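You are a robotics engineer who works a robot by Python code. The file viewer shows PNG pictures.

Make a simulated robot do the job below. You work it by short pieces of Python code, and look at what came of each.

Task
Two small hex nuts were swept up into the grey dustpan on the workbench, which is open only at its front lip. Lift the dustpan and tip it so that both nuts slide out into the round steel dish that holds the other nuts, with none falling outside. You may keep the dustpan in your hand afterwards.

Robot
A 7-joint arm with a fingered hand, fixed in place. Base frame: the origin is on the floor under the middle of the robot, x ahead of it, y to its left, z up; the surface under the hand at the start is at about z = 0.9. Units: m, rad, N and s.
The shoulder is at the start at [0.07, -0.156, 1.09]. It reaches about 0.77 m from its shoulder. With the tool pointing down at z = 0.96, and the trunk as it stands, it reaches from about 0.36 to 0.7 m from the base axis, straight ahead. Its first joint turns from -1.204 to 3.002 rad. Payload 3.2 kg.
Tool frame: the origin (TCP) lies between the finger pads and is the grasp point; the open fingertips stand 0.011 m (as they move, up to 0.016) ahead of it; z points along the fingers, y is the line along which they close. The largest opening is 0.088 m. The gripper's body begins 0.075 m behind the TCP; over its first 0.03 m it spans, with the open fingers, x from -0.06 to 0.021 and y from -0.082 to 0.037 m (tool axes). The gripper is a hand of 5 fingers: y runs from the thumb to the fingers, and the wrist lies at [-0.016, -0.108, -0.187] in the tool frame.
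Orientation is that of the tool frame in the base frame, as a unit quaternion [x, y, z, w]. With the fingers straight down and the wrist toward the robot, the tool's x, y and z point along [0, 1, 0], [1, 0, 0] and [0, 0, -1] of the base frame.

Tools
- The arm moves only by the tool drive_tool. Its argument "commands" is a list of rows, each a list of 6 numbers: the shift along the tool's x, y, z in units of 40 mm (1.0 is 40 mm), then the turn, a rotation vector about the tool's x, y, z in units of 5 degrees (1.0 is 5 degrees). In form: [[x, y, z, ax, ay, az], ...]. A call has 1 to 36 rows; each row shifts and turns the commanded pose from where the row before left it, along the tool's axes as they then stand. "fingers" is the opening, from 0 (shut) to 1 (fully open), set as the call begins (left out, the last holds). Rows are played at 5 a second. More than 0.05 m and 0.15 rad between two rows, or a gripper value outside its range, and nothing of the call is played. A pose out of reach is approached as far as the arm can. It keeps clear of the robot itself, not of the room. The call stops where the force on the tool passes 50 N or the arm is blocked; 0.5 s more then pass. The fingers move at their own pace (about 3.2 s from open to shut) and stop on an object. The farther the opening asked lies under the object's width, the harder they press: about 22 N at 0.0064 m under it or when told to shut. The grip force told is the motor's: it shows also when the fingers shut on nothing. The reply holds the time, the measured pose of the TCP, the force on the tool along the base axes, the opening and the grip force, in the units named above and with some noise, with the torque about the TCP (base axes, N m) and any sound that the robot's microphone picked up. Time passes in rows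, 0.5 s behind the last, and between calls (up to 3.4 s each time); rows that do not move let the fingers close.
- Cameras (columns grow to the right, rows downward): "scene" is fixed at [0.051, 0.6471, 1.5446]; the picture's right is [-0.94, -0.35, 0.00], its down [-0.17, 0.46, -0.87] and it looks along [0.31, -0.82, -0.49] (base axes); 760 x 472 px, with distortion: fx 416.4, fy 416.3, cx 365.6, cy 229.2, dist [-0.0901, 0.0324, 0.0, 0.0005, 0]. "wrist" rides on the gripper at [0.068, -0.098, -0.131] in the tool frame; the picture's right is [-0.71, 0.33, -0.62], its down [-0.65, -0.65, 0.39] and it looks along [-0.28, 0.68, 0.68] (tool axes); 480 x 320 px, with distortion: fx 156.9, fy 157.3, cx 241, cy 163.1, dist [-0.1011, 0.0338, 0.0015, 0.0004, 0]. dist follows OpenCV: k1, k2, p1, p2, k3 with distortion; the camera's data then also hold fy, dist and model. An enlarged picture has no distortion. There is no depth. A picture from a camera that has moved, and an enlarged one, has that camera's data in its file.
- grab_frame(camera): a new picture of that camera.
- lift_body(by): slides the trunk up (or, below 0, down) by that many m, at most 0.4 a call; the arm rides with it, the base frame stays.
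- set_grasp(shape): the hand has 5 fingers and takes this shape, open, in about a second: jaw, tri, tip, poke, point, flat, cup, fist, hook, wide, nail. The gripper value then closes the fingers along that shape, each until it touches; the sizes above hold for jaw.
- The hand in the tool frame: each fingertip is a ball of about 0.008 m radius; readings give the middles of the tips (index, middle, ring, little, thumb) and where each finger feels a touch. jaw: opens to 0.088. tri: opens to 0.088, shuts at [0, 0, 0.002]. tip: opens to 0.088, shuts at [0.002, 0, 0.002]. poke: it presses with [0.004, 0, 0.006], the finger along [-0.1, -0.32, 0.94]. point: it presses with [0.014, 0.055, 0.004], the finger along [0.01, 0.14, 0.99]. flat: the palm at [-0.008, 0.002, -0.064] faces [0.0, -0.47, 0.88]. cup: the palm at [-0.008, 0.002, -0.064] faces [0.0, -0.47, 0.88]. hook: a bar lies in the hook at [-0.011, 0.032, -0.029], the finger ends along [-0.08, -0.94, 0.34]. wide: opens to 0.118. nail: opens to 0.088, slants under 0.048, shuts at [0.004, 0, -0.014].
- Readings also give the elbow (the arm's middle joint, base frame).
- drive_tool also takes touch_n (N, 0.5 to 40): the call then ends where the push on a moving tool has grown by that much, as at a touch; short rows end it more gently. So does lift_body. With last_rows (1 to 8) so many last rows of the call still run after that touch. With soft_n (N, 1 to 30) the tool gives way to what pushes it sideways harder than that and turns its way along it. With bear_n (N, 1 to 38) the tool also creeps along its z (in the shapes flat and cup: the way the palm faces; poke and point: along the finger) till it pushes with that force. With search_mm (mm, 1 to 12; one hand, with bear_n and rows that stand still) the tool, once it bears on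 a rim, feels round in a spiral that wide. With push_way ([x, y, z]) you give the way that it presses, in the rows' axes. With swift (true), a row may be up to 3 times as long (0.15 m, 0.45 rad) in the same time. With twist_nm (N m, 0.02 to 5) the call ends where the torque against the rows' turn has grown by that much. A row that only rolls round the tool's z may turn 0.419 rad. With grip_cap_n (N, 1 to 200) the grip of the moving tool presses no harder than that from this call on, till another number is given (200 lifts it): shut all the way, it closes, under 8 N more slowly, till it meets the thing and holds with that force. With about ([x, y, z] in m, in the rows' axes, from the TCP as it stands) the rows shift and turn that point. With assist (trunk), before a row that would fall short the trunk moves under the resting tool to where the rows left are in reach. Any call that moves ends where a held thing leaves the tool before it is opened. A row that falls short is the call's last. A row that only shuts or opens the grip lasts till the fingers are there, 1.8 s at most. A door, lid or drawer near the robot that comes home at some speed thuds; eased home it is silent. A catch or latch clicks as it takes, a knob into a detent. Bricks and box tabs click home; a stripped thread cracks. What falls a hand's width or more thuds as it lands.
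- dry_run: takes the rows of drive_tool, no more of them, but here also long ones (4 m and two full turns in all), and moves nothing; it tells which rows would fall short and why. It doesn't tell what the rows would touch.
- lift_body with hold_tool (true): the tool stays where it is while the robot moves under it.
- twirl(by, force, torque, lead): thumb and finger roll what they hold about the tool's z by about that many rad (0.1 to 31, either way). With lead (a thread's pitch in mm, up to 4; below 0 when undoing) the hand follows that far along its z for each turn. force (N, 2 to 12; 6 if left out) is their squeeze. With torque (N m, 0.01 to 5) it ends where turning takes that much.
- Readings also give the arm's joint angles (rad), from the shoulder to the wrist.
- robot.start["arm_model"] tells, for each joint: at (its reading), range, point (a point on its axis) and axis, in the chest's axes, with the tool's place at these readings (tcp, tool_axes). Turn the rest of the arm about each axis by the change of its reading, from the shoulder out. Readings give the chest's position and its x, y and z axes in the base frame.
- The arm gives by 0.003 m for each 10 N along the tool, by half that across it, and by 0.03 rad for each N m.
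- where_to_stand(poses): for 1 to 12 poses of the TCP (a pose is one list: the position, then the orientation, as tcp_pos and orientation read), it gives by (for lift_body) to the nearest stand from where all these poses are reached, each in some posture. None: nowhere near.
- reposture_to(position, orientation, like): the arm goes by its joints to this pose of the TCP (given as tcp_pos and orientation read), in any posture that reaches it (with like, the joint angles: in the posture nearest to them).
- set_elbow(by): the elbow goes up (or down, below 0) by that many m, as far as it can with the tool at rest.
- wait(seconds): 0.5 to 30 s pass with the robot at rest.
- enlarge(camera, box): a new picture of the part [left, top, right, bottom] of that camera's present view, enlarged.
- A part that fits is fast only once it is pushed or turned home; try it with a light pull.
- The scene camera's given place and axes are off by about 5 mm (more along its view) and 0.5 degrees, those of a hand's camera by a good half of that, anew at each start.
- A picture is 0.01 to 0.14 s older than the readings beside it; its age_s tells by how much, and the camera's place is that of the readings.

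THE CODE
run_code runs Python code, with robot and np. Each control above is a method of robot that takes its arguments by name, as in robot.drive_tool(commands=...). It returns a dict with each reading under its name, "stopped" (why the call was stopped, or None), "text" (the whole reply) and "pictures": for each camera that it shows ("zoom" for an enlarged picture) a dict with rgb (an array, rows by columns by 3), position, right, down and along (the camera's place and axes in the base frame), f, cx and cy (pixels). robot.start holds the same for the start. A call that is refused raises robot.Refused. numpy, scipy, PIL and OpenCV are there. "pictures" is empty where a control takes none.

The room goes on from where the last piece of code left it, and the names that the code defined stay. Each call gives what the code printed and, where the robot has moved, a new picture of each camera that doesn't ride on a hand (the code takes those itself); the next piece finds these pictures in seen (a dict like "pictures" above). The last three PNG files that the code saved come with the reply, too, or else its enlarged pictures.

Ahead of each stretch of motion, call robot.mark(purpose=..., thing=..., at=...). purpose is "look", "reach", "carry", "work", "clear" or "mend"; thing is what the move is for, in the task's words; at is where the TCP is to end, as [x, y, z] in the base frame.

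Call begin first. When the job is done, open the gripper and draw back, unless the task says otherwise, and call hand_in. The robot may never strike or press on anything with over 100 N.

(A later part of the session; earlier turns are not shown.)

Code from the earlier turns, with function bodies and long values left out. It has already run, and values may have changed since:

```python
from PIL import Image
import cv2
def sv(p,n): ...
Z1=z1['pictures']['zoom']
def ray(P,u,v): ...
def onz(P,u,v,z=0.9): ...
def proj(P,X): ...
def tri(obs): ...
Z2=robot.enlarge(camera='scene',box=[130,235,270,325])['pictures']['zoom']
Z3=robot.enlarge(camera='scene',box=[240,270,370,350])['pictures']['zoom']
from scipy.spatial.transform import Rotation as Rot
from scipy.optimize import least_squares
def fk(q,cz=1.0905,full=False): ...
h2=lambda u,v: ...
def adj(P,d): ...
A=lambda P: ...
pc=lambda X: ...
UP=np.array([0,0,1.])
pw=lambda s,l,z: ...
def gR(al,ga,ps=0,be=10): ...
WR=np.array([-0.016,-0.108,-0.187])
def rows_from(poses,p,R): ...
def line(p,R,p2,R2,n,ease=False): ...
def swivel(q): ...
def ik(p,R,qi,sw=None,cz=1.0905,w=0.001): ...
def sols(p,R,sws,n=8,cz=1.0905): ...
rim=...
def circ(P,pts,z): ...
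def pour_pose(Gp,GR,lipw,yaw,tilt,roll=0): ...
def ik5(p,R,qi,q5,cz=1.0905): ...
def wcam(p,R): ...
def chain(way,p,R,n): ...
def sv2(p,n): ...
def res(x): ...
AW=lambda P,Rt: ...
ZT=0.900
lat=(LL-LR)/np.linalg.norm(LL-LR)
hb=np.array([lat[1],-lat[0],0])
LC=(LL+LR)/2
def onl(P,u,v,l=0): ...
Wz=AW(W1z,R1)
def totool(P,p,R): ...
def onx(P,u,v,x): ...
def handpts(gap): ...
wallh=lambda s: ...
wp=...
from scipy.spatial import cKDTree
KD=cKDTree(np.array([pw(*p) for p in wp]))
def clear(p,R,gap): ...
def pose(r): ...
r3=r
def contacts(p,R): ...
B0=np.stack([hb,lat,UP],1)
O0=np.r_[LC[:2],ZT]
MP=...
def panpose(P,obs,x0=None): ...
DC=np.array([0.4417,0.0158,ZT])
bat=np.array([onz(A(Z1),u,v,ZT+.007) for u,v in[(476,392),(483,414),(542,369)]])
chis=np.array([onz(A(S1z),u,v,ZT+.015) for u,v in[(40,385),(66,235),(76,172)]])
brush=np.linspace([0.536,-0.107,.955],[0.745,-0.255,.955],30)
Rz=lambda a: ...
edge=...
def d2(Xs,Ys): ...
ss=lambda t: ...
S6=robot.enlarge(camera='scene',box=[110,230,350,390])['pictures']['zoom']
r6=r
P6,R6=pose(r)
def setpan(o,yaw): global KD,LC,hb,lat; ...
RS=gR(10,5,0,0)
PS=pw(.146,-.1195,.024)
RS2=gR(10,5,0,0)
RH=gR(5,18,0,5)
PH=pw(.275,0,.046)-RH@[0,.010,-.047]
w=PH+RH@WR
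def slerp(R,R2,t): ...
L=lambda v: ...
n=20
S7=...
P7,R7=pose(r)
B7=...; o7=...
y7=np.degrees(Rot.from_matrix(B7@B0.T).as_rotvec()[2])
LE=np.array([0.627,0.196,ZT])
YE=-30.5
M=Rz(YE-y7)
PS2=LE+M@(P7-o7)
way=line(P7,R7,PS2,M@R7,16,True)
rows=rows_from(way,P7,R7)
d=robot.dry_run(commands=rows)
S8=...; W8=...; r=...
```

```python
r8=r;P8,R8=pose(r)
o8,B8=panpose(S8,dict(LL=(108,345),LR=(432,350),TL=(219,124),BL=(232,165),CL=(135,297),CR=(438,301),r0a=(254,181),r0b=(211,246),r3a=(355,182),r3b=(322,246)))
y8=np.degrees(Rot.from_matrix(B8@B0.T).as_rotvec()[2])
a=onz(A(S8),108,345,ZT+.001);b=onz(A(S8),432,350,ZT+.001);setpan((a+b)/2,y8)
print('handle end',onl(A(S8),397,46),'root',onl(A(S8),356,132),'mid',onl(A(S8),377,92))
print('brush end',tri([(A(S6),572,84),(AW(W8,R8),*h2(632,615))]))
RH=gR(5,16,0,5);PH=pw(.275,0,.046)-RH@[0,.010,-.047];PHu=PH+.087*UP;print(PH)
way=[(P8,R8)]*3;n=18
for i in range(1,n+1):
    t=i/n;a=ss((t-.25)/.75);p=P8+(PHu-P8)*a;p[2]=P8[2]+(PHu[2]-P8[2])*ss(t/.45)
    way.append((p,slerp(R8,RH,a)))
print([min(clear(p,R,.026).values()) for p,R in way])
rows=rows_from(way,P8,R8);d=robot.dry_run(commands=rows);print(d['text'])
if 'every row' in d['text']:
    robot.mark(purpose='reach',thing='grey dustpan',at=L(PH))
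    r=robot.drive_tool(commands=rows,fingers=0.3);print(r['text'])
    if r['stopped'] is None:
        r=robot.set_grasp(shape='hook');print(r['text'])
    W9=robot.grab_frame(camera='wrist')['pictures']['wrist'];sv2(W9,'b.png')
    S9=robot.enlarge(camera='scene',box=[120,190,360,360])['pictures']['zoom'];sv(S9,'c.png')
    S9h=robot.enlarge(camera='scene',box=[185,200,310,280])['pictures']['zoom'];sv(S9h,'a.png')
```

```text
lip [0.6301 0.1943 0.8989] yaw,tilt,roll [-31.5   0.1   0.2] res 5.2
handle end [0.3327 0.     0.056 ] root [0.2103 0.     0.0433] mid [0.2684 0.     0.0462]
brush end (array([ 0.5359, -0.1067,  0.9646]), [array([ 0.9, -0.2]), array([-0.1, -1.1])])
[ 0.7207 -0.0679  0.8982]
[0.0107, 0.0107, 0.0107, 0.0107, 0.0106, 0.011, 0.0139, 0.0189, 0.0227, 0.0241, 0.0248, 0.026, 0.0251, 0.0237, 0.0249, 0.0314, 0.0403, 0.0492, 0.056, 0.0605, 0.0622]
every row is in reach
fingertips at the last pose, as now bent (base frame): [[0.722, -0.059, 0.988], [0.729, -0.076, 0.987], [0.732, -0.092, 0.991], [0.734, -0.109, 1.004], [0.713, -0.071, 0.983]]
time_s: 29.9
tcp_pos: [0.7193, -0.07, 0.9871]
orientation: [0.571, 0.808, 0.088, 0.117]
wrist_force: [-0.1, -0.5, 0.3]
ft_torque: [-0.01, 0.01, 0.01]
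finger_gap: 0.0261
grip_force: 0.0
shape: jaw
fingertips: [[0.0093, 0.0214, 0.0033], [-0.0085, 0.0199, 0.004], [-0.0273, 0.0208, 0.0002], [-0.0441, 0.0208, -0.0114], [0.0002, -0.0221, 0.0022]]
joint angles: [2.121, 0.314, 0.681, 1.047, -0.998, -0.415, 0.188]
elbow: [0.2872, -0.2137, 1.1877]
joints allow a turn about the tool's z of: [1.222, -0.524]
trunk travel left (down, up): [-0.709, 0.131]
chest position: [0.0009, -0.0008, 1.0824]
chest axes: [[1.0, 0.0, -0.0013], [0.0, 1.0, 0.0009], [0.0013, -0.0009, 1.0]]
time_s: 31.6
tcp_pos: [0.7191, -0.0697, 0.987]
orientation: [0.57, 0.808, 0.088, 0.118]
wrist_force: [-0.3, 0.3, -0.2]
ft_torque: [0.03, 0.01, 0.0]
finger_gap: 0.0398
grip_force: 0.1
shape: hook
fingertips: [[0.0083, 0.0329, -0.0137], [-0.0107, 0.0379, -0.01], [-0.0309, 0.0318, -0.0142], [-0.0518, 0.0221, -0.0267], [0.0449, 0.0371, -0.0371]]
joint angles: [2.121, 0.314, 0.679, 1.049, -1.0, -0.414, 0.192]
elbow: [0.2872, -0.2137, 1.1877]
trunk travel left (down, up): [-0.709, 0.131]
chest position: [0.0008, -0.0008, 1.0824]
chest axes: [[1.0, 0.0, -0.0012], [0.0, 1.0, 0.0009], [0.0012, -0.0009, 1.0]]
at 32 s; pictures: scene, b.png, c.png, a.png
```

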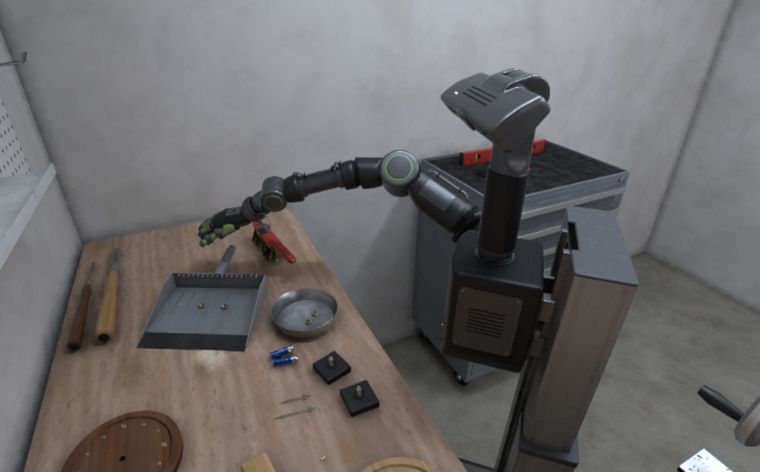

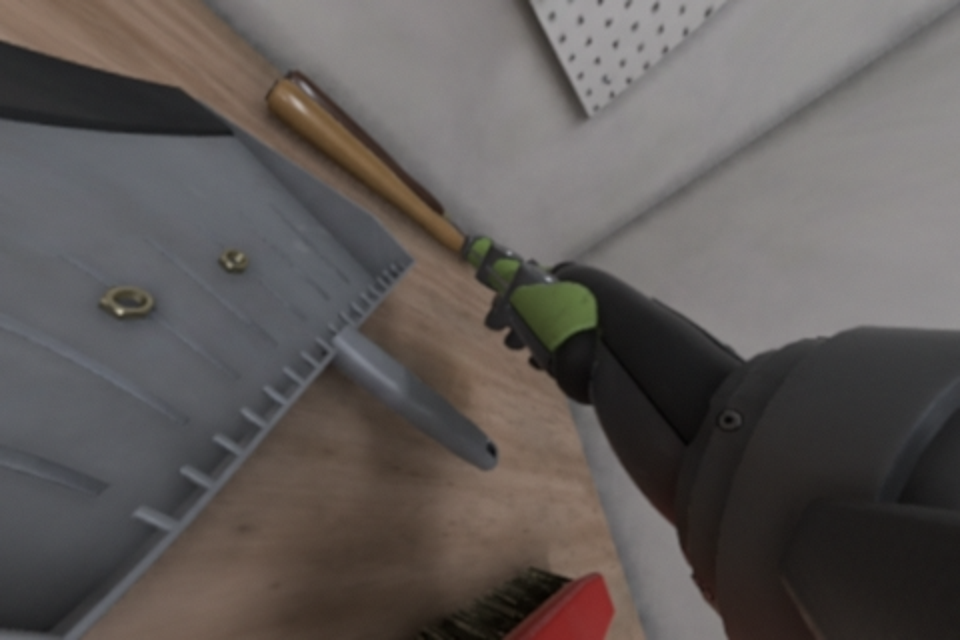

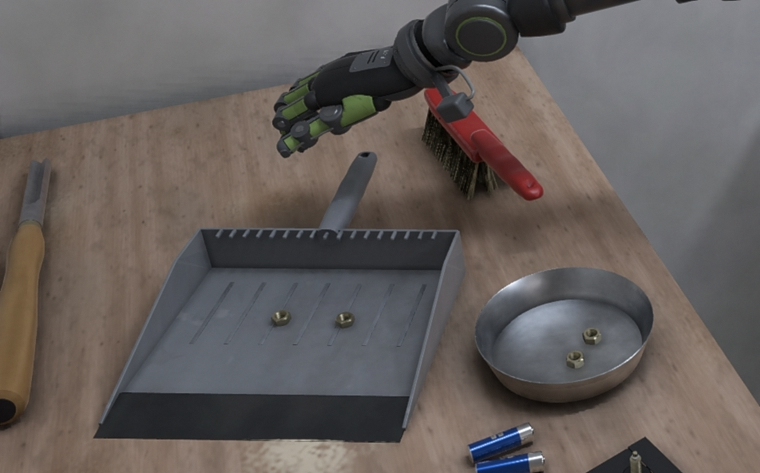

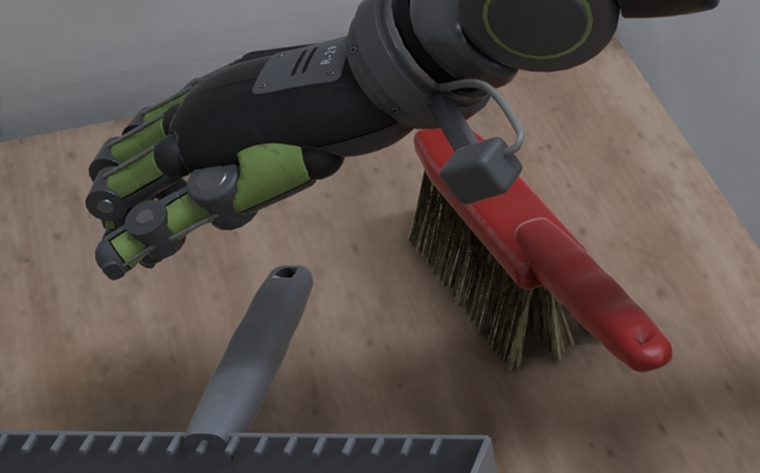

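```python
r9=r;P9,R9=pose(r)
o9,B9=panpose(S9,dict(LL=(94,437),LR=(401,443),TL=(200,229),TR=(460,230),BL=(212,267),CL=(119,392),CR=(407,397),r0a=(232,282),r0b=(191,344),r3a=(328,283),r3b=(296,345),r6a=(425,285),r6b=(399,346)))
y9=np.degrees(Rot.from_matrix(B9@B0.T).as_rotvec()[2])
a=onz(A(S9),94,437,ZT+.001);b=onz(A(S9),401,443,ZT+.001);setpan((a+b)/2,y9)
W9z=robot.enlarge(camera='wrist',box=[140,140,290,240])['pictures']['zoom']
X,e=tri([(A(S9h),287,272),(AW(W9,R9),*h2(491,449))]);print('hole',pc(X),e)
X,e=tri([(A(S9),200,229),(AW(W9,R9),*h2(413,261))]);print('TL',pc(X),e)
X,e=tri([(A(S9h),203,444),(AW(W9,R9),*h2(319,339))]);print('tooth',pc(X),e)
print('brush far',tri([(A(S9h),420,130),(AW(W9,R9),*h2(601,573))]))
im=cv2.resize(W9z['rgb'],(960,640),interpolation=cv2.INTER_CUBIC)
hl=np.array([pw(s_,0,.044+(s_-.25)*.085) for s_ in np.arange(.21,.341,.01)])
for u,v in proj(AW(W9z,R9),hl)*2+.5:cv2.circle(im,(int(round(u)),int(round(v))),3,(255,0,0),1)
Image.fromarray(im).save('a.png')
im=S9h['rgb'].copy()
for u,v in proj(A(S9h),hl):cv2.circle(im,(int(round(u)),int(round(v))),2,(255,0,0),1)
Image.fromarray(im).save('b.png')
```

```text
lip [0.6269 0.1966 0.9017] yaw,tilt,roll [-31.7  -0.1   0.2] res 5.1
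hole [0.3278 0.0015 0.0588] [array([-0.1, -0.3]), array([-0.1,  0. ])]
TL [0.2142 0.1218 0.0461] [array([0.4, 0.5]), array([ 0.3, -0.1])]
tooth [ 0.2071 -0.0022  0.0443] [array([8.9, 6.3]), array([ 3.5, -2.8])]
brush far (array([ 0.7486, -0.2458,  0.9633]), [array([-2. ,  1.8]), array([0.8, 0.8])])
at 32 s; pictures: a.png, b.png
```

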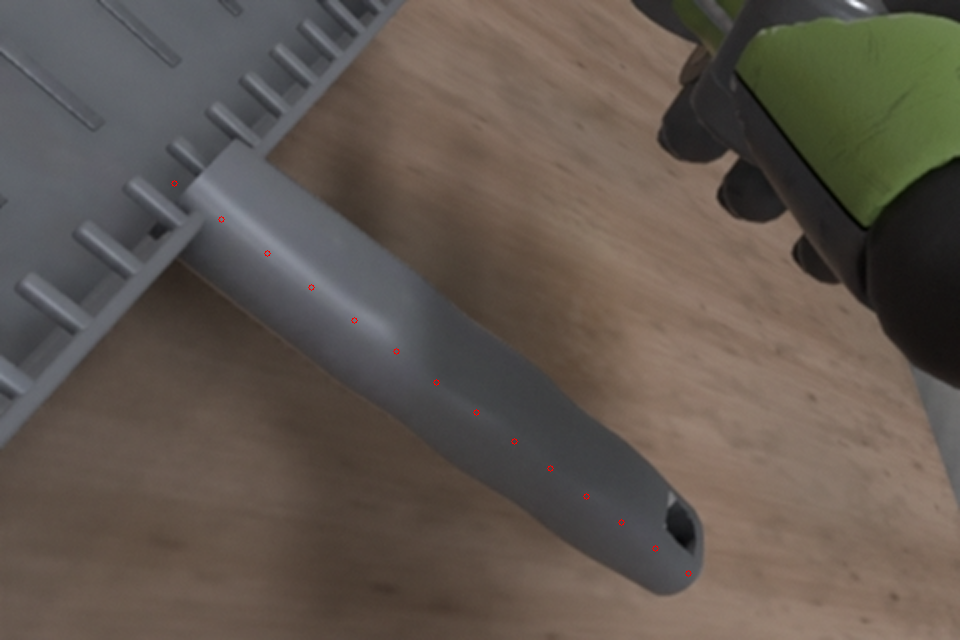

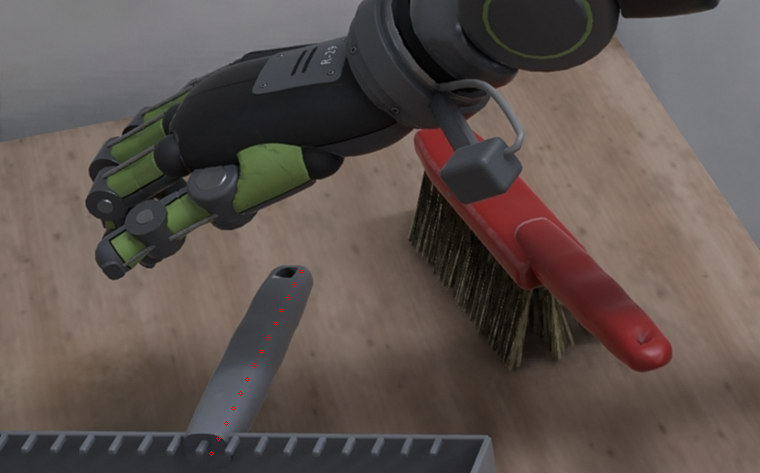

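```python
brush=np.linspace([0.536,-0.107,.963],[0.742,-0.252,.958],40)
def bclear(p,R):
    P=np.vstack(list(handpts(.04).values()));X=p+P[:,:3]@R.T
    return round(float((np.linalg.norm(X[:,None]-brush[None],axis=2).min(1)-P[:,3]).min()-.017),3)
RD=gR(-26,17,2,5);c0=pw(.247,.002,.0437);PD=c0+RD@[0,0,.019]
w=PD+RD@WR;print(PD,w,np.linalg.norm(w[:2]-[.071,-.157]),clear(PD,RD,.042),clear(PD,RD,.008),bclear(PD,RD))
print([pc(PD+RD@t) for t in np.array(r3['fingertips'])])
print('handle in tool',[RD.T@(pw(s_,.002,.044+(s_-.25)*.085)-PD) for s_ in(.235,.247,.26,.28,.30,.32)])
appr=-np.sin(np.radians(12))*lat+np.cos(np.radians(12))*UP
for yaw in (0,12,25):
  hy=Rz(yaw)@hb;lipw=DC+.02*hy+.036*UP
  way=[(PD+.055*appr,RD),(PD,RD),(PD+.08*UP,RD),pour_pose(PD,RD,lipw+.04*UP,yaw,3),pour_pose(PD,RD,lipw,yaw,25),pour_pose(PD,RD,lipw,yaw,45),pour_pose(PD,RD,lipw,yaw,65)]
  print(yaw,robot.dry_run(commands=rows_from(chain(way,P9,R9,[5,3,3,7,4,4,4]),P9,R9))['text'].split('\n')[0])
  q=np.array(r9['joint angles']);p,R=P9,R9
  for p2,R2 in way:
    for pp,RR in line(p,R,p2,R2,6):q,e=ik(pp,RR,q,None,1.083,0.01)
    p,R=p2,R2;print(p.round(3),q.round(2),round(e,4),fk(q,1.083,True)[2][[3,5]].round(2).tolist())
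```

```text
[ 0.7098 -0.0288  0.9273] [ 0.597  -0.1668  1.0503] 0.5261282518617219 {'thumb': 0.0079, 'index': 0.0089, 'palm': 0.0552, 'cam': 0.0846} {'thumb': 0.0128, 'index': 0.0088, 'palm': 0.0552, 'cam': 0.0846} 0.013
[array([0.2294, 0.0352, 0.0364]), array([0.2466, 0.0371, 0.0287]), array([0.2642, 0.038 , 0.0244]), array([0.2845, 0.0379, 0.0286]), array([ 0.2372, -0.0196,  0.0162])]
handle in tool [array([ 0.0104, -0.0004, -0.013 ]), array([ 0.   ,  0.   , -0.019]), array([-0.0112,  0.0004, -0.0256]), array([-0.0286,  0.0011, -0.0357]), array([-0.0459,  0.0017, -0.0458]), array([-0.0632,  0.0024, -0.056 ])]
0 every row is in reach
[ 0.699 -0.032  0.981] [ 1.8   0.52  1.18  0.95 -0.64 -0.55 -0.22] 0.0 [[0.3, -0.26, 1.13], [0.59, -0.17, 1.1]]
[ 0.71  -0.029  0.927] [ 1.65  0.46  1.25  0.83 -0.6  -0.52 -0.35] 0.0 [[0.31, -0.24, 1.09], [0.6, -0.17, 1.05]]
[ 0.71  -0.029  1.007] [ 1.81  0.44  1.21  0.82 -0.62 -0.64 -0.23] 0.0 [[0.3, -0.24, 1.13], [0.6, -0.17, 1.13]]
[ 0.531 -0.225  1.015] [ 2.22  1.47  1.06  1.72 -0.94 -0.82 -0.21] 0.0 [[0.12, -0.4, 1.1], [0.42, -0.36, 1.14]]
[ 0.521 -0.195  1.061] [ 2.38  1.41  1.12  1.93 -1.41 -0.94  0.09] 0.0 [[0.13, -0.4, 1.12], [0.39, -0.28, 1.21]]
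[ 0.503 -0.143  1.123] [ 2.52  1.17  1.19  2.02 -1.62 -1.14  0.29] 0.0 [[0.15, -0.37, 1.18], [0.35, -0.17, 1.28]]
[ 0.48  -0.074  1.164] [ 2.62  0.81  1.24  2.03 -1.71 -1.33  0.41] 0.0 [[0.17, -0.32, 1.24], [0.31, -0.05, 1.3]]
12 every row is in reach
[ 0.699 -0.032  0.981] [ 1.8   0.52  1.18  0.95 -0.64 -0.55 -0.22] 0.0 [[0.3, -0.26, 1.13], [0.59, -0.17, 1.1]]
[ 0.71  -0.029  0.927] [ 1.65  0.46  1.25  0.83 -0.6  -0.52 -0.35] 0.0 [[0.31, -0.24, 1.09], [0.6, -0.17, 1.05]]
[ 0.71  -0.029  1.007] [ 1.81  0.44  1.21  0.82 -0.62 -0.64 -0.23] 0.0 [[0.3, -0.24, 1.13], [0.6, -0.17, 1.13]]
[ 0.579 -0.202  1.015] [ 1.94  1.15  1.25  1.32 -0.62 -0.95 -0.57] 0.0 [[0.19, -0.37, 1.12], [0.49, -0.35, 1.14]]
[ 0.563 -0.174  1.061] [ 2.21  1.19  1.19  1.64 -1.1  -0.88 -0.3 ] 0.0 [[0.17, -0.38, 1.14], [0.45, -0.28, 1.21]]
[ 0.535 -0.127  1.123] [ 2.43  1.09  1.2   1.85 -1.44 -0.99 -0.02] 0.0 [[0.17, -0.36, 1.18], [0.39, -0.19, 1.28]]
[ 0.497 -0.064  1.164] [ 2.58  0.88  1.23  2.   -1.66 -1.14  0.19] 0.0 [[0.17, -0.33, 1.23], [0.33, -0.08, 1.3]]
25 every row is in reach
[ 0.699 -0.032  0.981] [ 1.8   0.52  1.18  0.95 -0.64 -0.55 -0.22] 0.0 [[0.3, -0.26, 1.13], [0.59, -0.17, 1.1]]
[ 0.71  -0.029  0.927] [ 1.65  0.46  1.25  0.83 -0.6  -0.52 -0.35] 0.0 [[0.31, -0.24, 1.09], [0.6, -0.17, 1.05]]
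[ 0.71  -0.029  1.007] [ 1.81  0.44  1.21  0.82 -0.62 -0.64 -0.23] 0.0 [[0.3, -0.24, 1.13], [0.6, -0.17, 1.13]]
[ 0.625 -0.165  1.015] [ 1.75  0.7   1.4   0.68 -0.48 -1.28 -0.84] 0.0001 [[0.28, -0.3, 1.12], [0.58, -0.33, 1.14]]
[ 0.603 -0.142  1.061] [ 2.03  0.93  1.3   1.27 -0.81 -0.98 -0.68] 0.0 [[0.23, -0.34, 1.15], [0.52, -0.27, 1.21]]
[ 0.565 -0.102  1.123] [ 2.32  0.97  1.24  1.63 -1.18 -0.91 -0.4 ] 0.0 [[0.2, -0.35, 1.19], [0.44, -0.19, 1.28]]
[ 0.514 -0.049  1.164] [ 2.54  0.91  1.22  1.93 -1.52 -0.96 -0.09] 0.0 [[0.18, -0.34, 1.22], [0.36, -0.1, 1.3]]
at 32 s; pictures: scene
```

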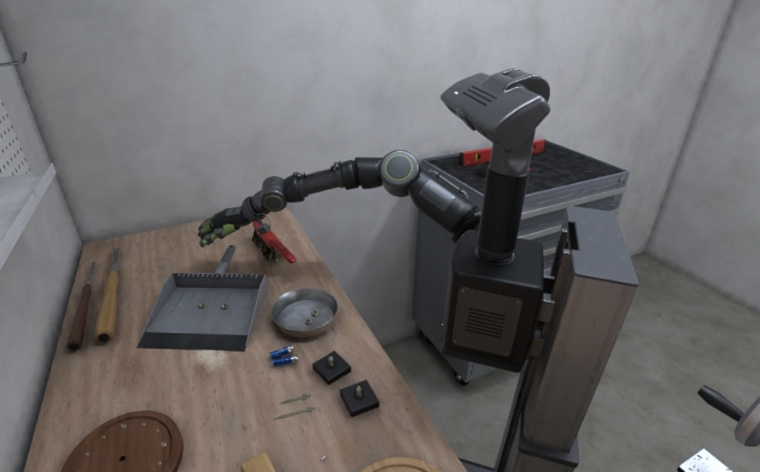

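```python
c0=pw(.2485,.002,.0438);PD=c0+RD@[0,0,.019]
appr=-0.2*lat+0.2*hb+UP;appr/=np.linalg.norm(appr)
robot.mark(purpose='reach',thing='grey dustpan',at=L(PD))
r=robot.set_grasp(shape='jaw')
p0,R0=pose(r);Pm=PD+.02*appr
way=[];n=15
for i in range(1,n+1):
    t=i/n;a=ss(t/.65);h=.06+(.02-.06)*ss((t-.4)/.6)
    way.append((p0+(PD+.06*appr-p0)*a+(h-.06)*appr,slerp(R0,RD,a)))
print([min(clear(p,R,.05).values()) for p,R in way])
r=robot.drive_tool(commands=rows_from(way,p0,R0),fingers=0.5);print(r['text'])
p0,R0=pose(r);print(p0-Pm)
if r['stopped'] is None and 'touch' not in r:
    r=robot.drive_tool(commands=rows_from(line(p0,R0,PD,RD,6),p0,R0),touch_n=2.5);print(r['text'])
print(pose(r)[0]-PD)
W10=robot.grab_frame(camera='wrist')['pictures']['wrist'];sv2(W10,'b.png')
S10=robot.enlarge(camera='scene',box=[120,190,360,360])['pictures']['zoom'];sv(S10,'c.png')
S10h=robot.enlarge(camera='scene',box=[185,210,310,290])['pictures']['zoom'];sv(S10h,'a.png')
```

```text
[0.0635, 0.0612, 0.0578, 0.0537, 0.0494, 0.0452, 0.0405, 0.0351, 0.03, 0.0261, 0.0235, 0.022, 0.021, 0.0184, 0.0175]
time_s: 35.8
tcp_pos: [0.7097, -0.0339, 0.9473]
orientation: [0.539, 0.8, 0.248, -0.094]
wrist_force: [0.5, -0.1, -0.1]
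ft_torque: [-0.01, -0.02, 0.03]
finger_gap: 0.0448
grip_force: 0.0
shape: jaw
fingertips: [[0.0092, 0.03, 0.0025], [-0.0098, 0.0294, 0.0036], [-0.0282, 0.0302, -0.0005], [-0.0443, 0.0296, -0.0122], [0.0, -0.0297, 0.0022]]
joint angles: [1.705, 0.475, 1.215, 0.857, -0.586, -0.534, -0.328]
elbow: [0.3016, -0.2471, 1.1045]
joints allow a turn about the tool's z of: [1.222, -0.349]
trunk travel left (down, up): [-0.709, 0.131]
chest position: [0.001, -0.0009, 1.0824]
chest axes: [[1.0, 0.0, -0.0014], [0.0, 1.0, 0.001], [0.0014, -0.001, 1.0]]
[0.0019 0.0012 0.0006]
time_s: 37.4
tcp_pos: [0.7096, -0.0301, 0.9282]
orientation: [0.539, 0.8, 0.244, -0.095]
wrist_force: [1.7, 0.5, 0.8]
ft_torque: [-0.13, 0.01, 0.07]
finger_gap: 0.0448
grip_force: 0.1
shape: jaw
fingertips: [[0.0092, 0.03, 0.0025], [-0.0098, 0.0294, 0.0036], [-0.0282, 0.0302, -0.0005], [-0.0438, 0.0301, -0.0132], [0.0, -0.0297, 0.0022]]
touch: [-, -, -, [-0.0517, 0.0112, -0.0594], -]
joint angles: [1.667, 0.457, 1.218, 0.838, -0.578, -0.52, -0.354]
elbow: [0.304, -0.2422, 1.0984]
joints allow a turn about the tool's z of: [1.222, -0.175]
trunk travel left (down, up): [-0.709, 0.131]
chest position: [0.001, -0.0007, 1.0824]
chest axes: [[1.0, 0.0, -0.0013], [0.0, 1.0, 0.0008], [0.0013, -0.0008, 1.0]]
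[-0.0007  0.0001  0.0008]
at 37 s; pictures: scene, b.png, c.png, a.png
```

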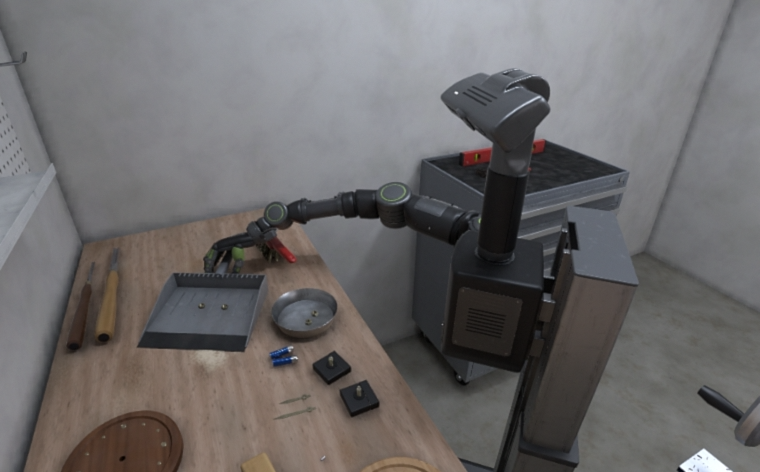

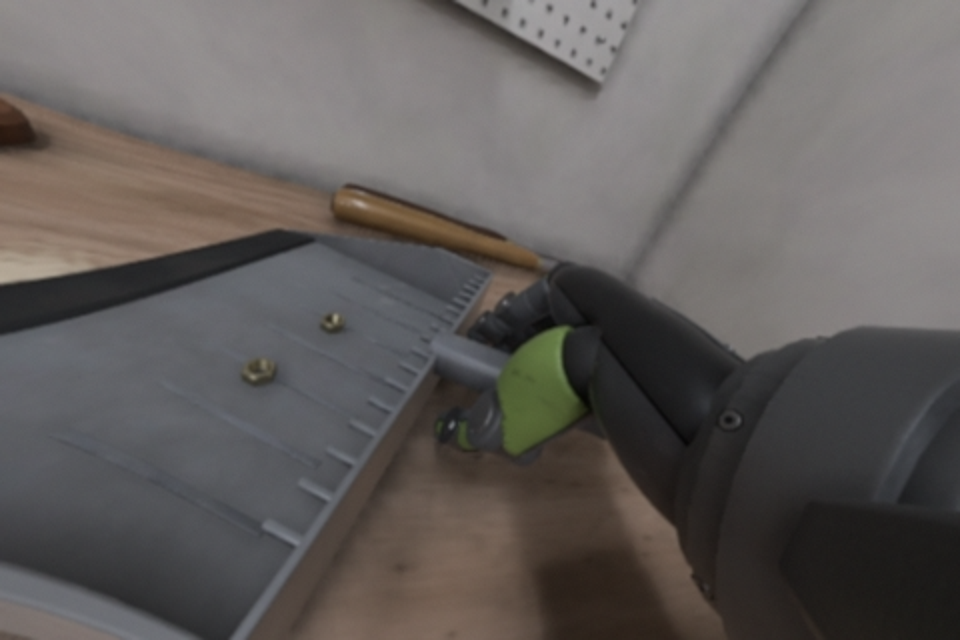

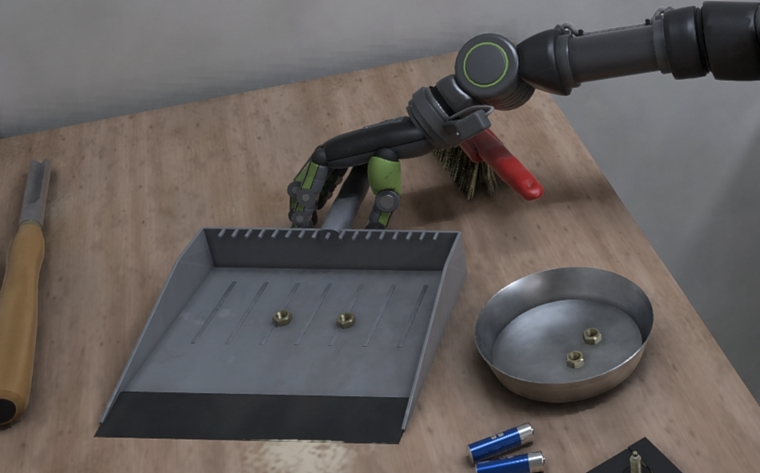

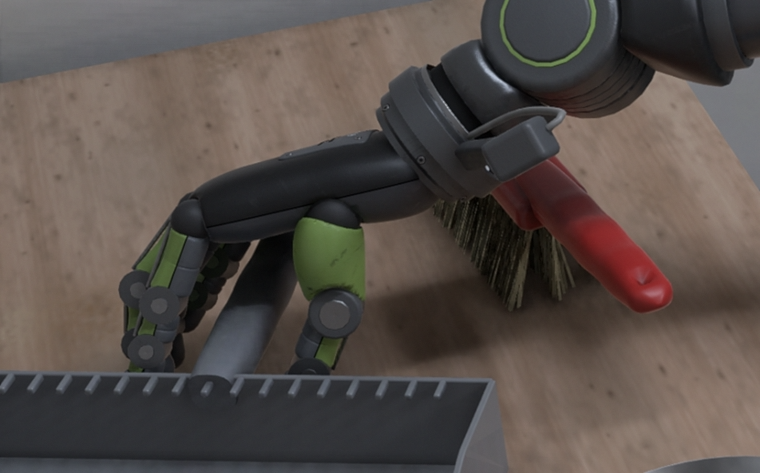

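```python
r=robot.drive_tool(commands=[[0]*6]*8,fingers=0.0);print(r['text'])
W11=robot.grab_frame(camera='wrist')['pictures']['wrist'];sv2(W11,'b.png')
S11=robot.enlarge(camera='scene',box=[120,190,360,360])['pictures']['zoom'];sv(S11,'c.png')
S11h=robot.enlarge(camera='scene',box=[185,210,310,290])['pictures']['zoom'];sv(S11h,'a.png')
```

```text
time_s: 41.4
tcp_pos: [0.7103, -0.0309, 0.9271]
orientation: [0.539, 0.801, 0.242, -0.092]
wrist_force: [-1.1, -0.7, -0.1]
mean force: [0.22, 0.16, 0.44]
ft_torque: [-0.25, -0.1, 0.01]
finger_gap: 0.0145
grip_force: 22.4
shape: jaw
fingertips: [[0.0084, 0.0177, 0.0015], [-0.0095, 0.0041, 0.0035], [-0.0272, 0.0095, 0.0004], [-0.0441, 0.0252, -0.0109], [0.0001, -0.0095, 0.0007]]
touch: [[0.0107, 0.0157, -0.0225], [-0.0066, 0.0099, -0.0124], -, [-0.0508, 0.0093, -0.0645], [0.0015, -0.0115, -0.0139]]
joint angles: [1.67, 0.457, 1.213, 0.84, -0.581, -0.518, -0.351]
elbow: [0.3009, -0.2431, 1.0969]
joints allow a turn about the tool's z of: [1.222, -0.349]
trunk travel left (down, up): [-0.709, 0.131]
chest position: [0.0014, -0.0009, 1.0823]
chest axes: [[1.0, 0.0, -0.0018], [0.0, 1.0, 0.001], [0.0018, -0.001, 1.0]]
at 41 s; pictures: scene, b.png, c.png, a.png
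```

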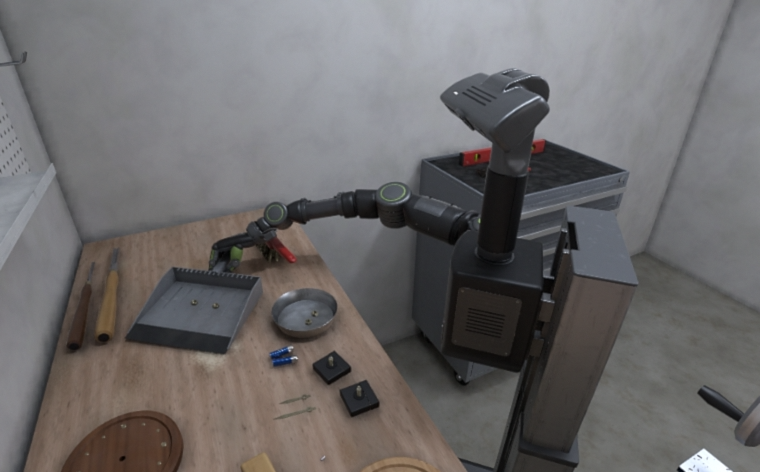

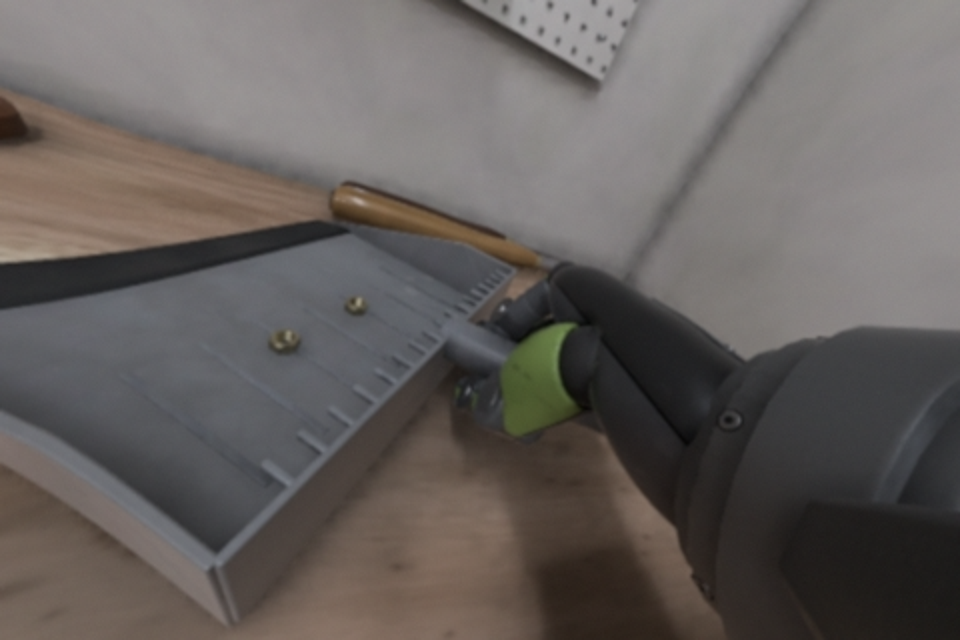

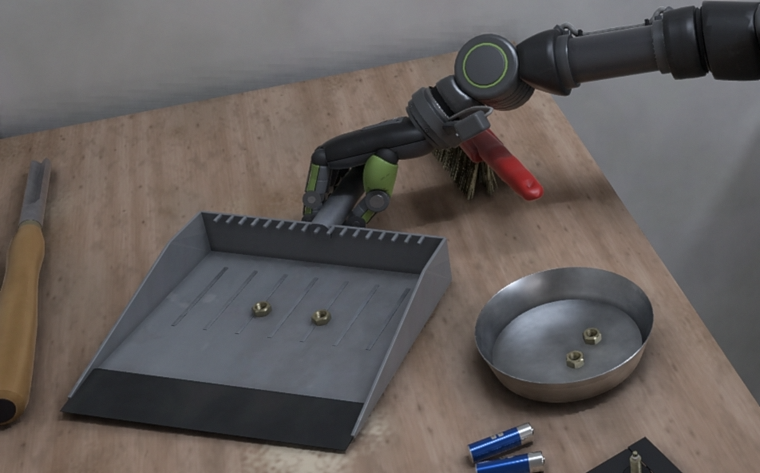

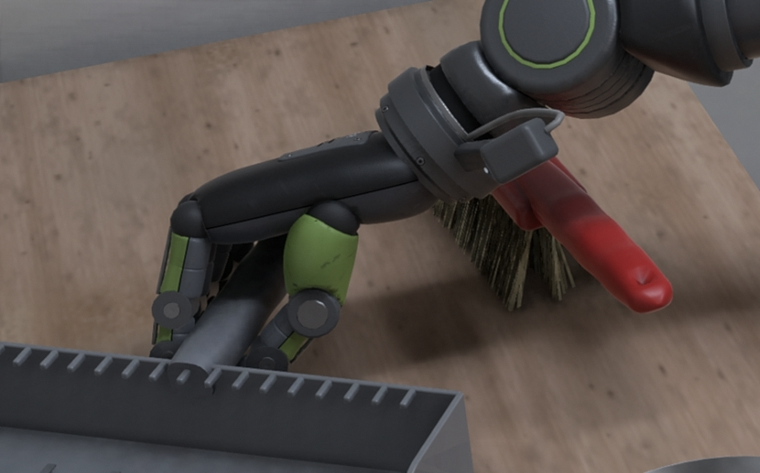

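```python
r11=r;P11,R11=pose(r)
obs9=dict(LL=(94,437),LR=(401,443),TL=(200,229),TR=(460,230),BL=(212,267),CL=(119,392),CR=(407,397),r0a=(232,282),r0b=(191,344),r3a=(328,283),r3b=(296,345),r6a=(425,285),r6b=(399,346))
for k,(u,v) in obs9.items():print(k,MP[k],pc(onz(A(S9),u,v,ZT+MP[k][2])))
MP['CR']=np.array([.043,-.1176,.006])
o11,B11=panpose(S11,dict(LL=(61,411),LR=(346,451),TL=(200,211),TR=(448,238),BL=(211,250),CL=(93,368),r0a=(226,267),r0b=(173,326),r3a=(317,279),r3b=(269,338),r6a=(411,289),r6b=(367,351)))
print('tcp in pan',B11.T@(P11-o11))
print('handle in tool',[R11.T@(o11+B11@[s_,.001,.044+(s_-.25)*.085]-P11) for s_ in(.235,.247,.26,.28,.30,.32)])
print('corners z',[(o11+B11@c)[2].round(4) for c in([0,.12,0],[0,-.12,0],[.214,.12,0],[.214,-.12,0])])
```

```text
LL [-0.      0.1195  0.001 ] [0.0007 0.1209 0.001 ]
LR [ 0.     -0.1195  0.001 ] [-0.0007 -0.1209  0.001 ]
TL [0.2133 0.121  0.0472] [0.2136 0.1215 0.0472]
TR [ 0.2128 -0.1205  0.0472] [ 0.2156 -0.1203  0.0472]
BL [0.2131 0.1189 0.003 ] [0.2141 0.1211 0.003 ]
CL [0.0429 0.1176 0.006 ] [0.0448 0.1224 0.006 ]
CR [ 0.043  -0.1196  0.006 ] [ 0.0436 -0.1137  0.006 ]
r0a [0.191  0.0894 0.003 ] [0.1919 0.0925 0.003 ]
r0b [0.1067 0.0899 0.003 ] [0.1066 0.0921 0.003 ]
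r3a [ 0.1917 -0.0003  0.003 ] [0.1919 0.0026 0.003 ]
r3b [ 0.1063 -0.0002  0.003 ] [0.1069 0.0008 0.003 ]
r6a [ 0.1913 -0.0903  0.003 ] [ 0.1905 -0.0882  0.003 ]
r6b [ 0.1069 -0.0897  0.003 ] [ 0.1073 -0.0883  0.003 ]
lip [0.6601 0.2058 0.9088] yaw,tilt,roll [-39.1  -0.6   1.6] res 2.4
tcp in pan [0.2418 0.0032 0.0206]
handle in tool [array([ 0.0155,  0.0045, -0.0167]), array([ 0.0052,  0.0033, -0.023 ]), array([-0.0058,  0.002 , -0.0297]), array([-0.0229,  0.0001, -0.0402]), array([-0.0399, -0.0019, -0.0506]), array([-0.057 , -0.0038, -0.061 ])]
corners z [np.float64(0.9122), np.float64(0.9054), np.float64(0.91), np.float64(0.9033)]
at 41 s; pictures: none, as the robot has not moved
```

```python
tgt=P11+.06*UP+np.array([-.012,-.004,0])
robot.mark(purpose='carry',thing='grey dustpan',at=L(tgt))
r=robot.drive_tool(commands=rows_from(line(P11,R11,tgt,R11,8,True),P11,R11));print(r['text'])
r12=r;P12,R12=pose(r)
W12=robot.grab_frame(camera='wrist')['pictures']['wrist'];sv2(W12,'b.png')
S12=robot.enlarge(camera='scene',box=[105,230,275,345])['pictures']['zoom'];sv(S12,'c.png')
```

```text
time_s: 44.1
tcp_pos: [0.6977, -0.0342, 0.9856]
orientation: [0.539, 0.801, 0.242, -0.092]
wrist_force: [0.3, -0.3, -2.7]
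ft_torque: [-0.23, -0.05, -0.03]
finger_gap: 0.0135
grip_force: 22.4
shape: jaw
fingertips: [[0.0084, 0.0177, 0.0015], [-0.0114, 0.0029, 0.0015], [-0.0272, 0.0095, 0.0004], [-0.0438, 0.0277, -0.0132], [0.0001, -0.0095, 0.0007]]
touch: [[0.0108, 0.0145, -0.0217], [-0.0101, 0.0105, -0.0138], -, [-0.0513, 0.0092, -0.0652], [0.0005, -0.0117, -0.0137]]
joint angles: [1.827, 0.531, 1.171, 0.977, -0.661, -0.555, -0.188]
elbow: [0.2966, -0.2556, 1.1293]
joints allow a turn about the tool's z of: [1.396, -0.349]
trunk travel left (down, up): [-0.709, 0.131]
chest position: [0.0014, -0.0009, 1.0824]
chest axes: [[1.0, 0.0, -0.0018], [0.0, 1.0, 0.001], [0.0018, -0.001, 1.0]]
at 44 s; pictures: scene, b.png, c.png
```

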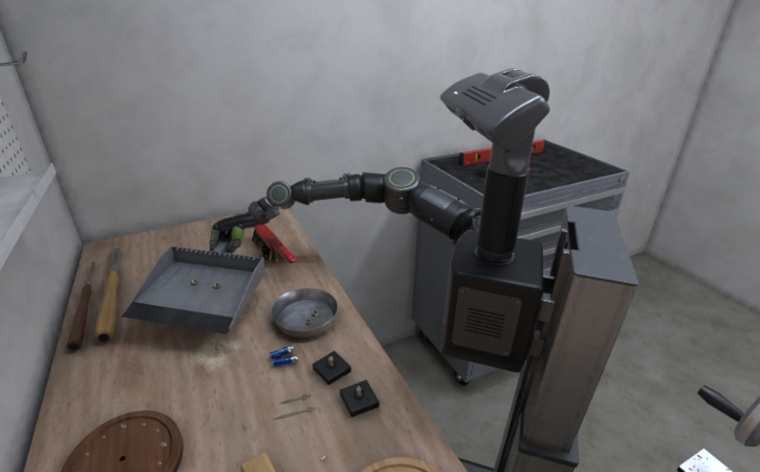

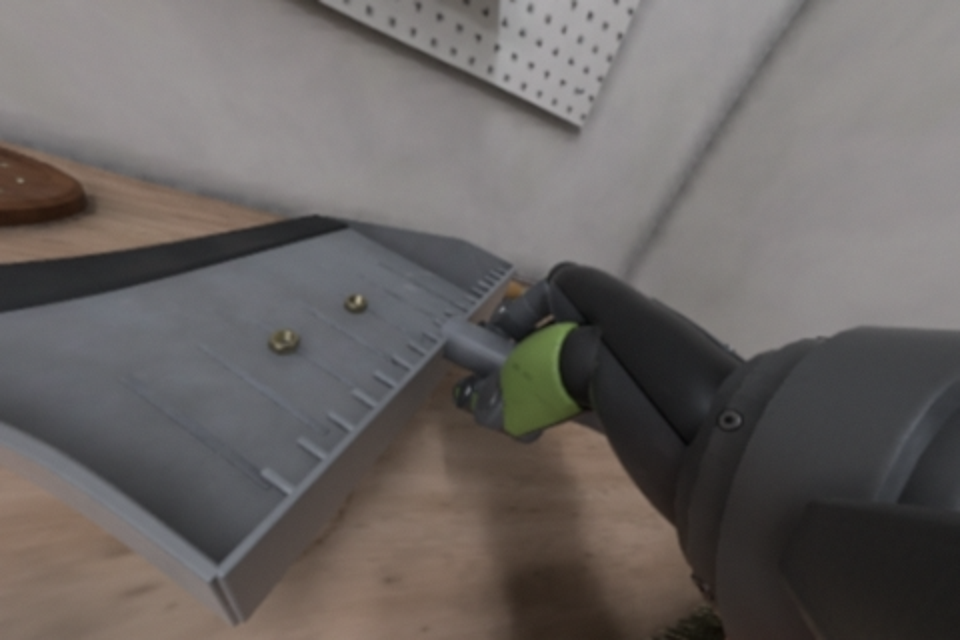

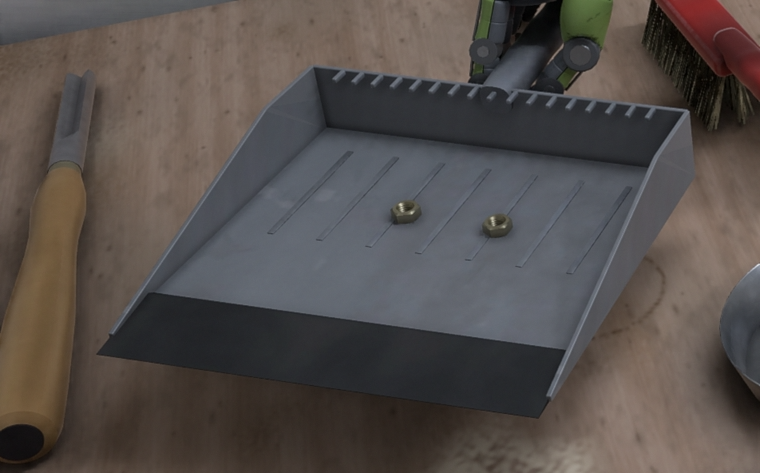

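```python
def model(m):
    wl,sT,wT,zT,zf,sa,sb,dr,sc,wc,zc,sB=m
    M={'LL':[0,wl,.0005],'LR':[0,-wl,.0005],'TL':[sT,wT,zT],'TR':[sT,-wT,zT],'BL':[sB,wc,zf-.0005],'BR':[sB,-wc,zf-.0005],'CL':[sc,wc,zc],'CR':[sc,-wc,zc]}
    for i in range(7):M[f'r{i}a']=[sa,(3-i)*dr,zf];M[f'r{i}b']=[sb,(3-i)*dr,zf]
    return {k:np.array(v) for k,v in M.items()}
H=lambda d:{k:h2(*v) for k,v in d.items()}
o9c={k:v for k,v in obs9.items() if k!='CR'}
views=[[(A(Z1),dict(LL=(134,402),LR=(459,286),TL=(90.5,194),TR=(381,112),CL=(129,358),CR=(442,251))),(A(Z2),dict(TL=(60,268),TR=(581,122),BL=(92,342),BR=(588,194),r0a=(164,348),r0b=(184,452),r3a=(361,286),r3b=(395,384),r6a=(546,231),r6b=(589,322))),(Wz,H(dict(r0a=(322,94),r1a=(286,152),r2a=(241,222),r3a=(186,310),r4a=(113,423),BL=(380,99),TL=(496,82))))],
[(A(S9),o9c),(AW(W9,R9),H(dict(TL=(413,261),LL=(181,87),r5a=(187,421),r6a=(105,487))))],
[(A(S12),dict(LL=(96,354),LR=(539,419),TL=(313,66),TR=(690,109),BL=(327,127),CL=(150,292),r0a=(351,152),r0b=(271,234),r3a=(488,170),r3b=(420,253),r6a=(629,187),r6b=(570,274))),(AW(W12,R12),H(dict(LL=(316,214),TL=(516,265),TR=(218,579))))]]
def mk(x):return O0+x[:3],B0@Rot.from_euler('ZYX',[x[3],-x[4],x[5]]).as_matrix()
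def vres(M,x,vs):
    o,B=mk(x);return np.concatenate([(proj(P,o+np.array([M[k] for k in ob])@B.T)-np.array(list(ob.values()))).ravel() for P,ob in vs])
def f(x):
    M=model(x[:12]);a=x[12:15];b=x[15:18]
    return np.r_[vres(M,[a[0],a[1],0,a[2],0,0],views[0]),vres(M,[b[0],b[1],0,b[2],0,0],views[1]),vres(M,x[18:24],views[2])]
s=least_squares(f,np.r_[.12,.214,.121,.047,.003,.191,.106,.03,.043,.118,.006,.213,0,0,0,.02,.05,-.55,.04,.05,.06,-.68,0,0],loss='soft_l1')
print(s.x[:12],np.abs(s.fun).max(),np.sqrt(np.mean(s.fun**2)));MP=model(s.x[:12]);x12=s.x[18:24].copy();o12,B12=mk(x12);print(o12,np.degrees(x12[3:]))
def fitpan(vs,x0):
    s=least_squares(lambda x:vres(MP,x,vs),x0,loss='soft_l1');o,B=mk(s.x);print('lip',o,'yaw,tilt,roll',np.degrees(s.x[3:]).round(1),'res',np.abs(s.fun).max().round(1));return o,B,s.x
fitpan(views[1],np.r_[.02,.05,0,-.55,0,0]);fitpan(views[0],np.zeros(6));fitpan(views[2][:1],x12)
def inpan(P,u,v,o,B,z=.009):
    a,d=ray(P,u,v);a=B.T@(a-o);d=B.T@d;return a+d*(z-a[2])/d[2]
for sc_,wc_ in(((405,212),(356,303)),((497,225),(284,342))):
    X,e=tri([(A(S12),*sc_),(AW(W12,R12),*h2(*wc_))]);print(B12.T@(X-o12),e)
# dish from wrist view 8
rim8=[(0,358),(110,333),(230,322),(330,343),(410,400),(455,485),(467,580)]
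for z in(.026,.029,.032):print(z,circ(A(Z3),rim,ZT+z)[0],[np.linalg.norm(onz(AW(W8,R8),*h2(u,v),ZT+z)[:2]-circ(A(Z3),rim,ZT+z)[0][:2]).round(4) for u,v in rim8])
```

```text
[0.1203 0.2151 0.1213 0.0462 0.0029 0.191  0.1068 0.0299 0.0426 0.1188
 0.0068 0.2136] 2.634614054108681 0.8377713673763283
[0.6497 0.1986 0.9656] [-38.55    -0.6465   2.9738]
lip [0.6284 0.1943 0.8989] yaw,tilt,roll [-31.4   0.1   0.4] res 1.8
lip [0.6057 0.1462 0.8993] yaw,tilt,roll [0.3 0.1 0.3] res 2.1
lip [0.6495 0.1988 0.9658] yaw,tilt,roll [-38.6  -0.7   3. ] res 2.7
[0.1357 0.0238 0.0078] [array([-0.6, -0.7]), array([-0.2,  0.3])]
[ 0.1343 -0.0337  0.0078] [array([ 0.2, -0. ]), array([ 0.1, -0.1])]
0.026 [0.4439 0.012  0.0752] [np.float64(0.0806), np.float64(0.0804), np.float64(0.0792), np.float64(0.0767), np.float64(0.0739), np.float64(0.0725), np.float64(0.0735)]
0.029 [0.4419 0.0151 0.0749] [np.float64(0.0763), np.float64(0.0765), np.float64(0.0758), np.float64(0.0743), np.float64(0.0729), np.float64(0.0725), np.float64(0.0738)]
0.032 [0.44   0.0182 0.0745] [np.float64(0.0722), np.float64(0.0725), np.float64(0.0725), np.float64(0.0719), np.float64(0.0718), np.float64(0.0725), np.float64(0.0741)]
at 44 s; pictures: none, as the robot has not moved
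```

```python
DC=np.array([0.4415,0.0155,ZT])
def Bof(yaw,tilt,roll):return B0@Rot.from_euler('ZYX',np.radians([yaw,-tilt,roll])).as_matrix()
gp=B12.T@(P12-o12);gRm=B12.T@R12
def tool(o,B):return o+B@gp,B@gRm
def brushgap(o,B):
    c=(brush-o)@B;dx=np.maximum(0,np.maximum(-c[:,0],c[:,0]-.34));dy=np.maximum(0,np.abs(c[:,1])-.122);dz=np.maximum(0,-c[:,2])
    return round(float(np.sqrt(dx**2+dy**2+dz**2).min()-.014),3)
YP=-25;Bp=Bof(YP,0,0)
lipT=DC+.022*Bp[:,0]+.005*Bp[:,1];lipT[2]=ZT+.073
e0=np.degrees(x12[3:]);e1=np.array([YP,8,.3]);way=[];g=[];n=22
for i in range(1,n+1):
    t=i/n;a=ss(t);o=o12+(lipT-o12)*a;o[2]=o12[2]+.024*ss(t/.3)+(lipT[2]-o12[2]-.024)*ss((t-.55)/.45)
    B=Bof(*(e0+(e1-e0)*a));way.append(tool(o,B));g.append(brushgap(o,B))
print(g)
pour=[tool(np.r_[lipT[:2],ZT+.036],Bof(YP,t,.3)) for t in(25,35,45,55,65)]
print(robot.dry_run(commands=rows_from(way+pour,P12,R12))['text'])
rows=rows_from(way,P12,R12);d=robot.dry_run(commands=rows)
if 'every row' in d['text'] and min(g)>.008:
    robot.mark(purpose='carry',thing='grey dustpan',at=L(way[-1][0]))
    r=robot.drive_tool(commands=rows);print(r['text']);cmd=way[-1]
    r13=r;P13,R13=pose(r);print(P13-cmd[0])
    W13=robot.grab_frame(camera='wrist')['pictures']['wrist'];sv2(W13,'b.png')
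    S13=robot.enlarge(camera='scene',box=[200,195,420,345])['pictures']['zoom'];sv(S13,'c.png')
```

```text
[-0.014, -0.013, -0.007, 0.0, 0.007, 0.012, 0.014, 0.015, 0.018, 0.02, 0.022, 0.024, 0.025, 0.025, 0.025, 0.023, 0.021, 0.019, 0.017, 0.016, 0.014, 0.014]
every row is in reach
fingertips at the last pose, as now bent (base frame): [[0.5, -0.06, 1.155], [0.499, -0.081, 1.167], [0.512, -0.085, 1.179], [0.527, -0.077, 1.2], [0.483, -0.081, 1.162]]
at 44 s; pictures: scene
```

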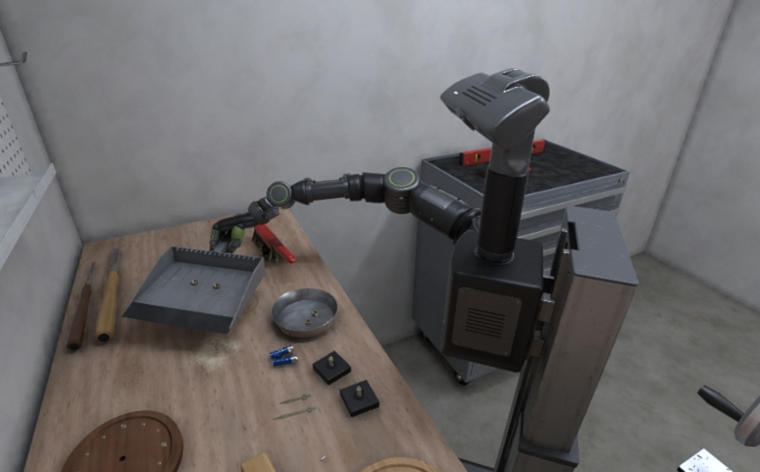

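```python
def brushgap(o,B):
    c=(brush-o)@B;out=[]
    for smax,w in((.216,.122),(.34,.045)):
        dx=np.maximum(0,np.maximum(-c[:,0],c[:,0]-smax));dy=np.maximum(0,np.abs(c[:,1])-w);dz=np.maximum(0,-c[:,2])
        out.append(np.sqrt(dx**2+dy**2+dz**2).min()-.014)
    return round(float(min(out)),3)
way=[];g=[];n=22
for i in range(1,n+1):
    t=i/n;a=ss(t);o=o12+(lipT-o12)*a;o[2]=o12[2]+.027*ss(t/.3)+(lipT[2]-o12[2]-.027)*ss((t-.55)/.45)
    B=Bof(*(e0+(e1-e0)*a));way.append(tool(o,B));g.append(brushgap(o,B))
print(g)
rows=rows_from(way,P12,R12);d=robot.dry_run(commands=rows)
if 'every row' in d['text'] and min(g)>.008:
    robot.mark(purpose='carry',thing='grey dustpan',at=L(way[-1][0]))
    r=robot.drive_tool(commands=rows);print(r['text']);cmd=way[-1]
    r13=r;P13,R13=pose(r);print(P13-cmd[0])
    W13=robot.grab_frame(camera='wrist')['pictures']['wrist'];sv2(W13,'b.png')
    S13=robot.enlarge(camera='scene',box=[200,195,420,345])['pictures']['zoom'];sv(S13,'c.png')
```

```text
[0.035, 0.032, 0.028, 0.024, 0.022, 0.023, 0.021, 0.019, 0.021, 0.023, 0.025, 0.027, 0.028, 0.028, 0.027, 0.025, 0.023, 0.02, 0.018, 0.016, 0.015, 0.014]
time_s: 49.0
tcp_pos: [0.5532, -0.212, 1.0277]
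orientation: [0.447, 0.875, 0.168, -0.078]
wrist_force: [-1.3, 0.6, -2.5]
ft_torque: [-0.21, -0.1, 0.02]
finger_gap: 0.0108
grip_force: 22.7
shape: jaw
fingertips: [[0.0076, 0.0179, 0.0035], [-0.0114, 0.0029, 0.0015], [-0.0272, 0.0095, 0.0004], [-0.0441, 0.0166, -0.0105], [-0.0014, -0.0097, -0.0001]]
touch: [[0.0098, 0.014, -0.0166], [-0.0092, 0.0101, -0.0142], -, [-0.051, 0.0083, -0.0642], [0.0002, -0.0112, -0.0142]]
joint angles: [2.147, 1.192, 1.112, 1.417, -0.731, -1.009, -0.496]
elbow: [0.172, -0.3751, 1.135]
joints allow a turn about the tool's z of: [2.618, -0.873]
trunk travel left (down, up): [-0.709, 0.131]
chest position: [0.0006, -0.0013, 1.0825]
chest axes: [[1.0, 0.0, -0.0011], [0.0, 1.0, 0.0017], [0.0011, -0.0017, 1.0]]
[-0.002  -0.0004 -0.0009]
at 49 s; pictures: scene, b.png, c.png
```

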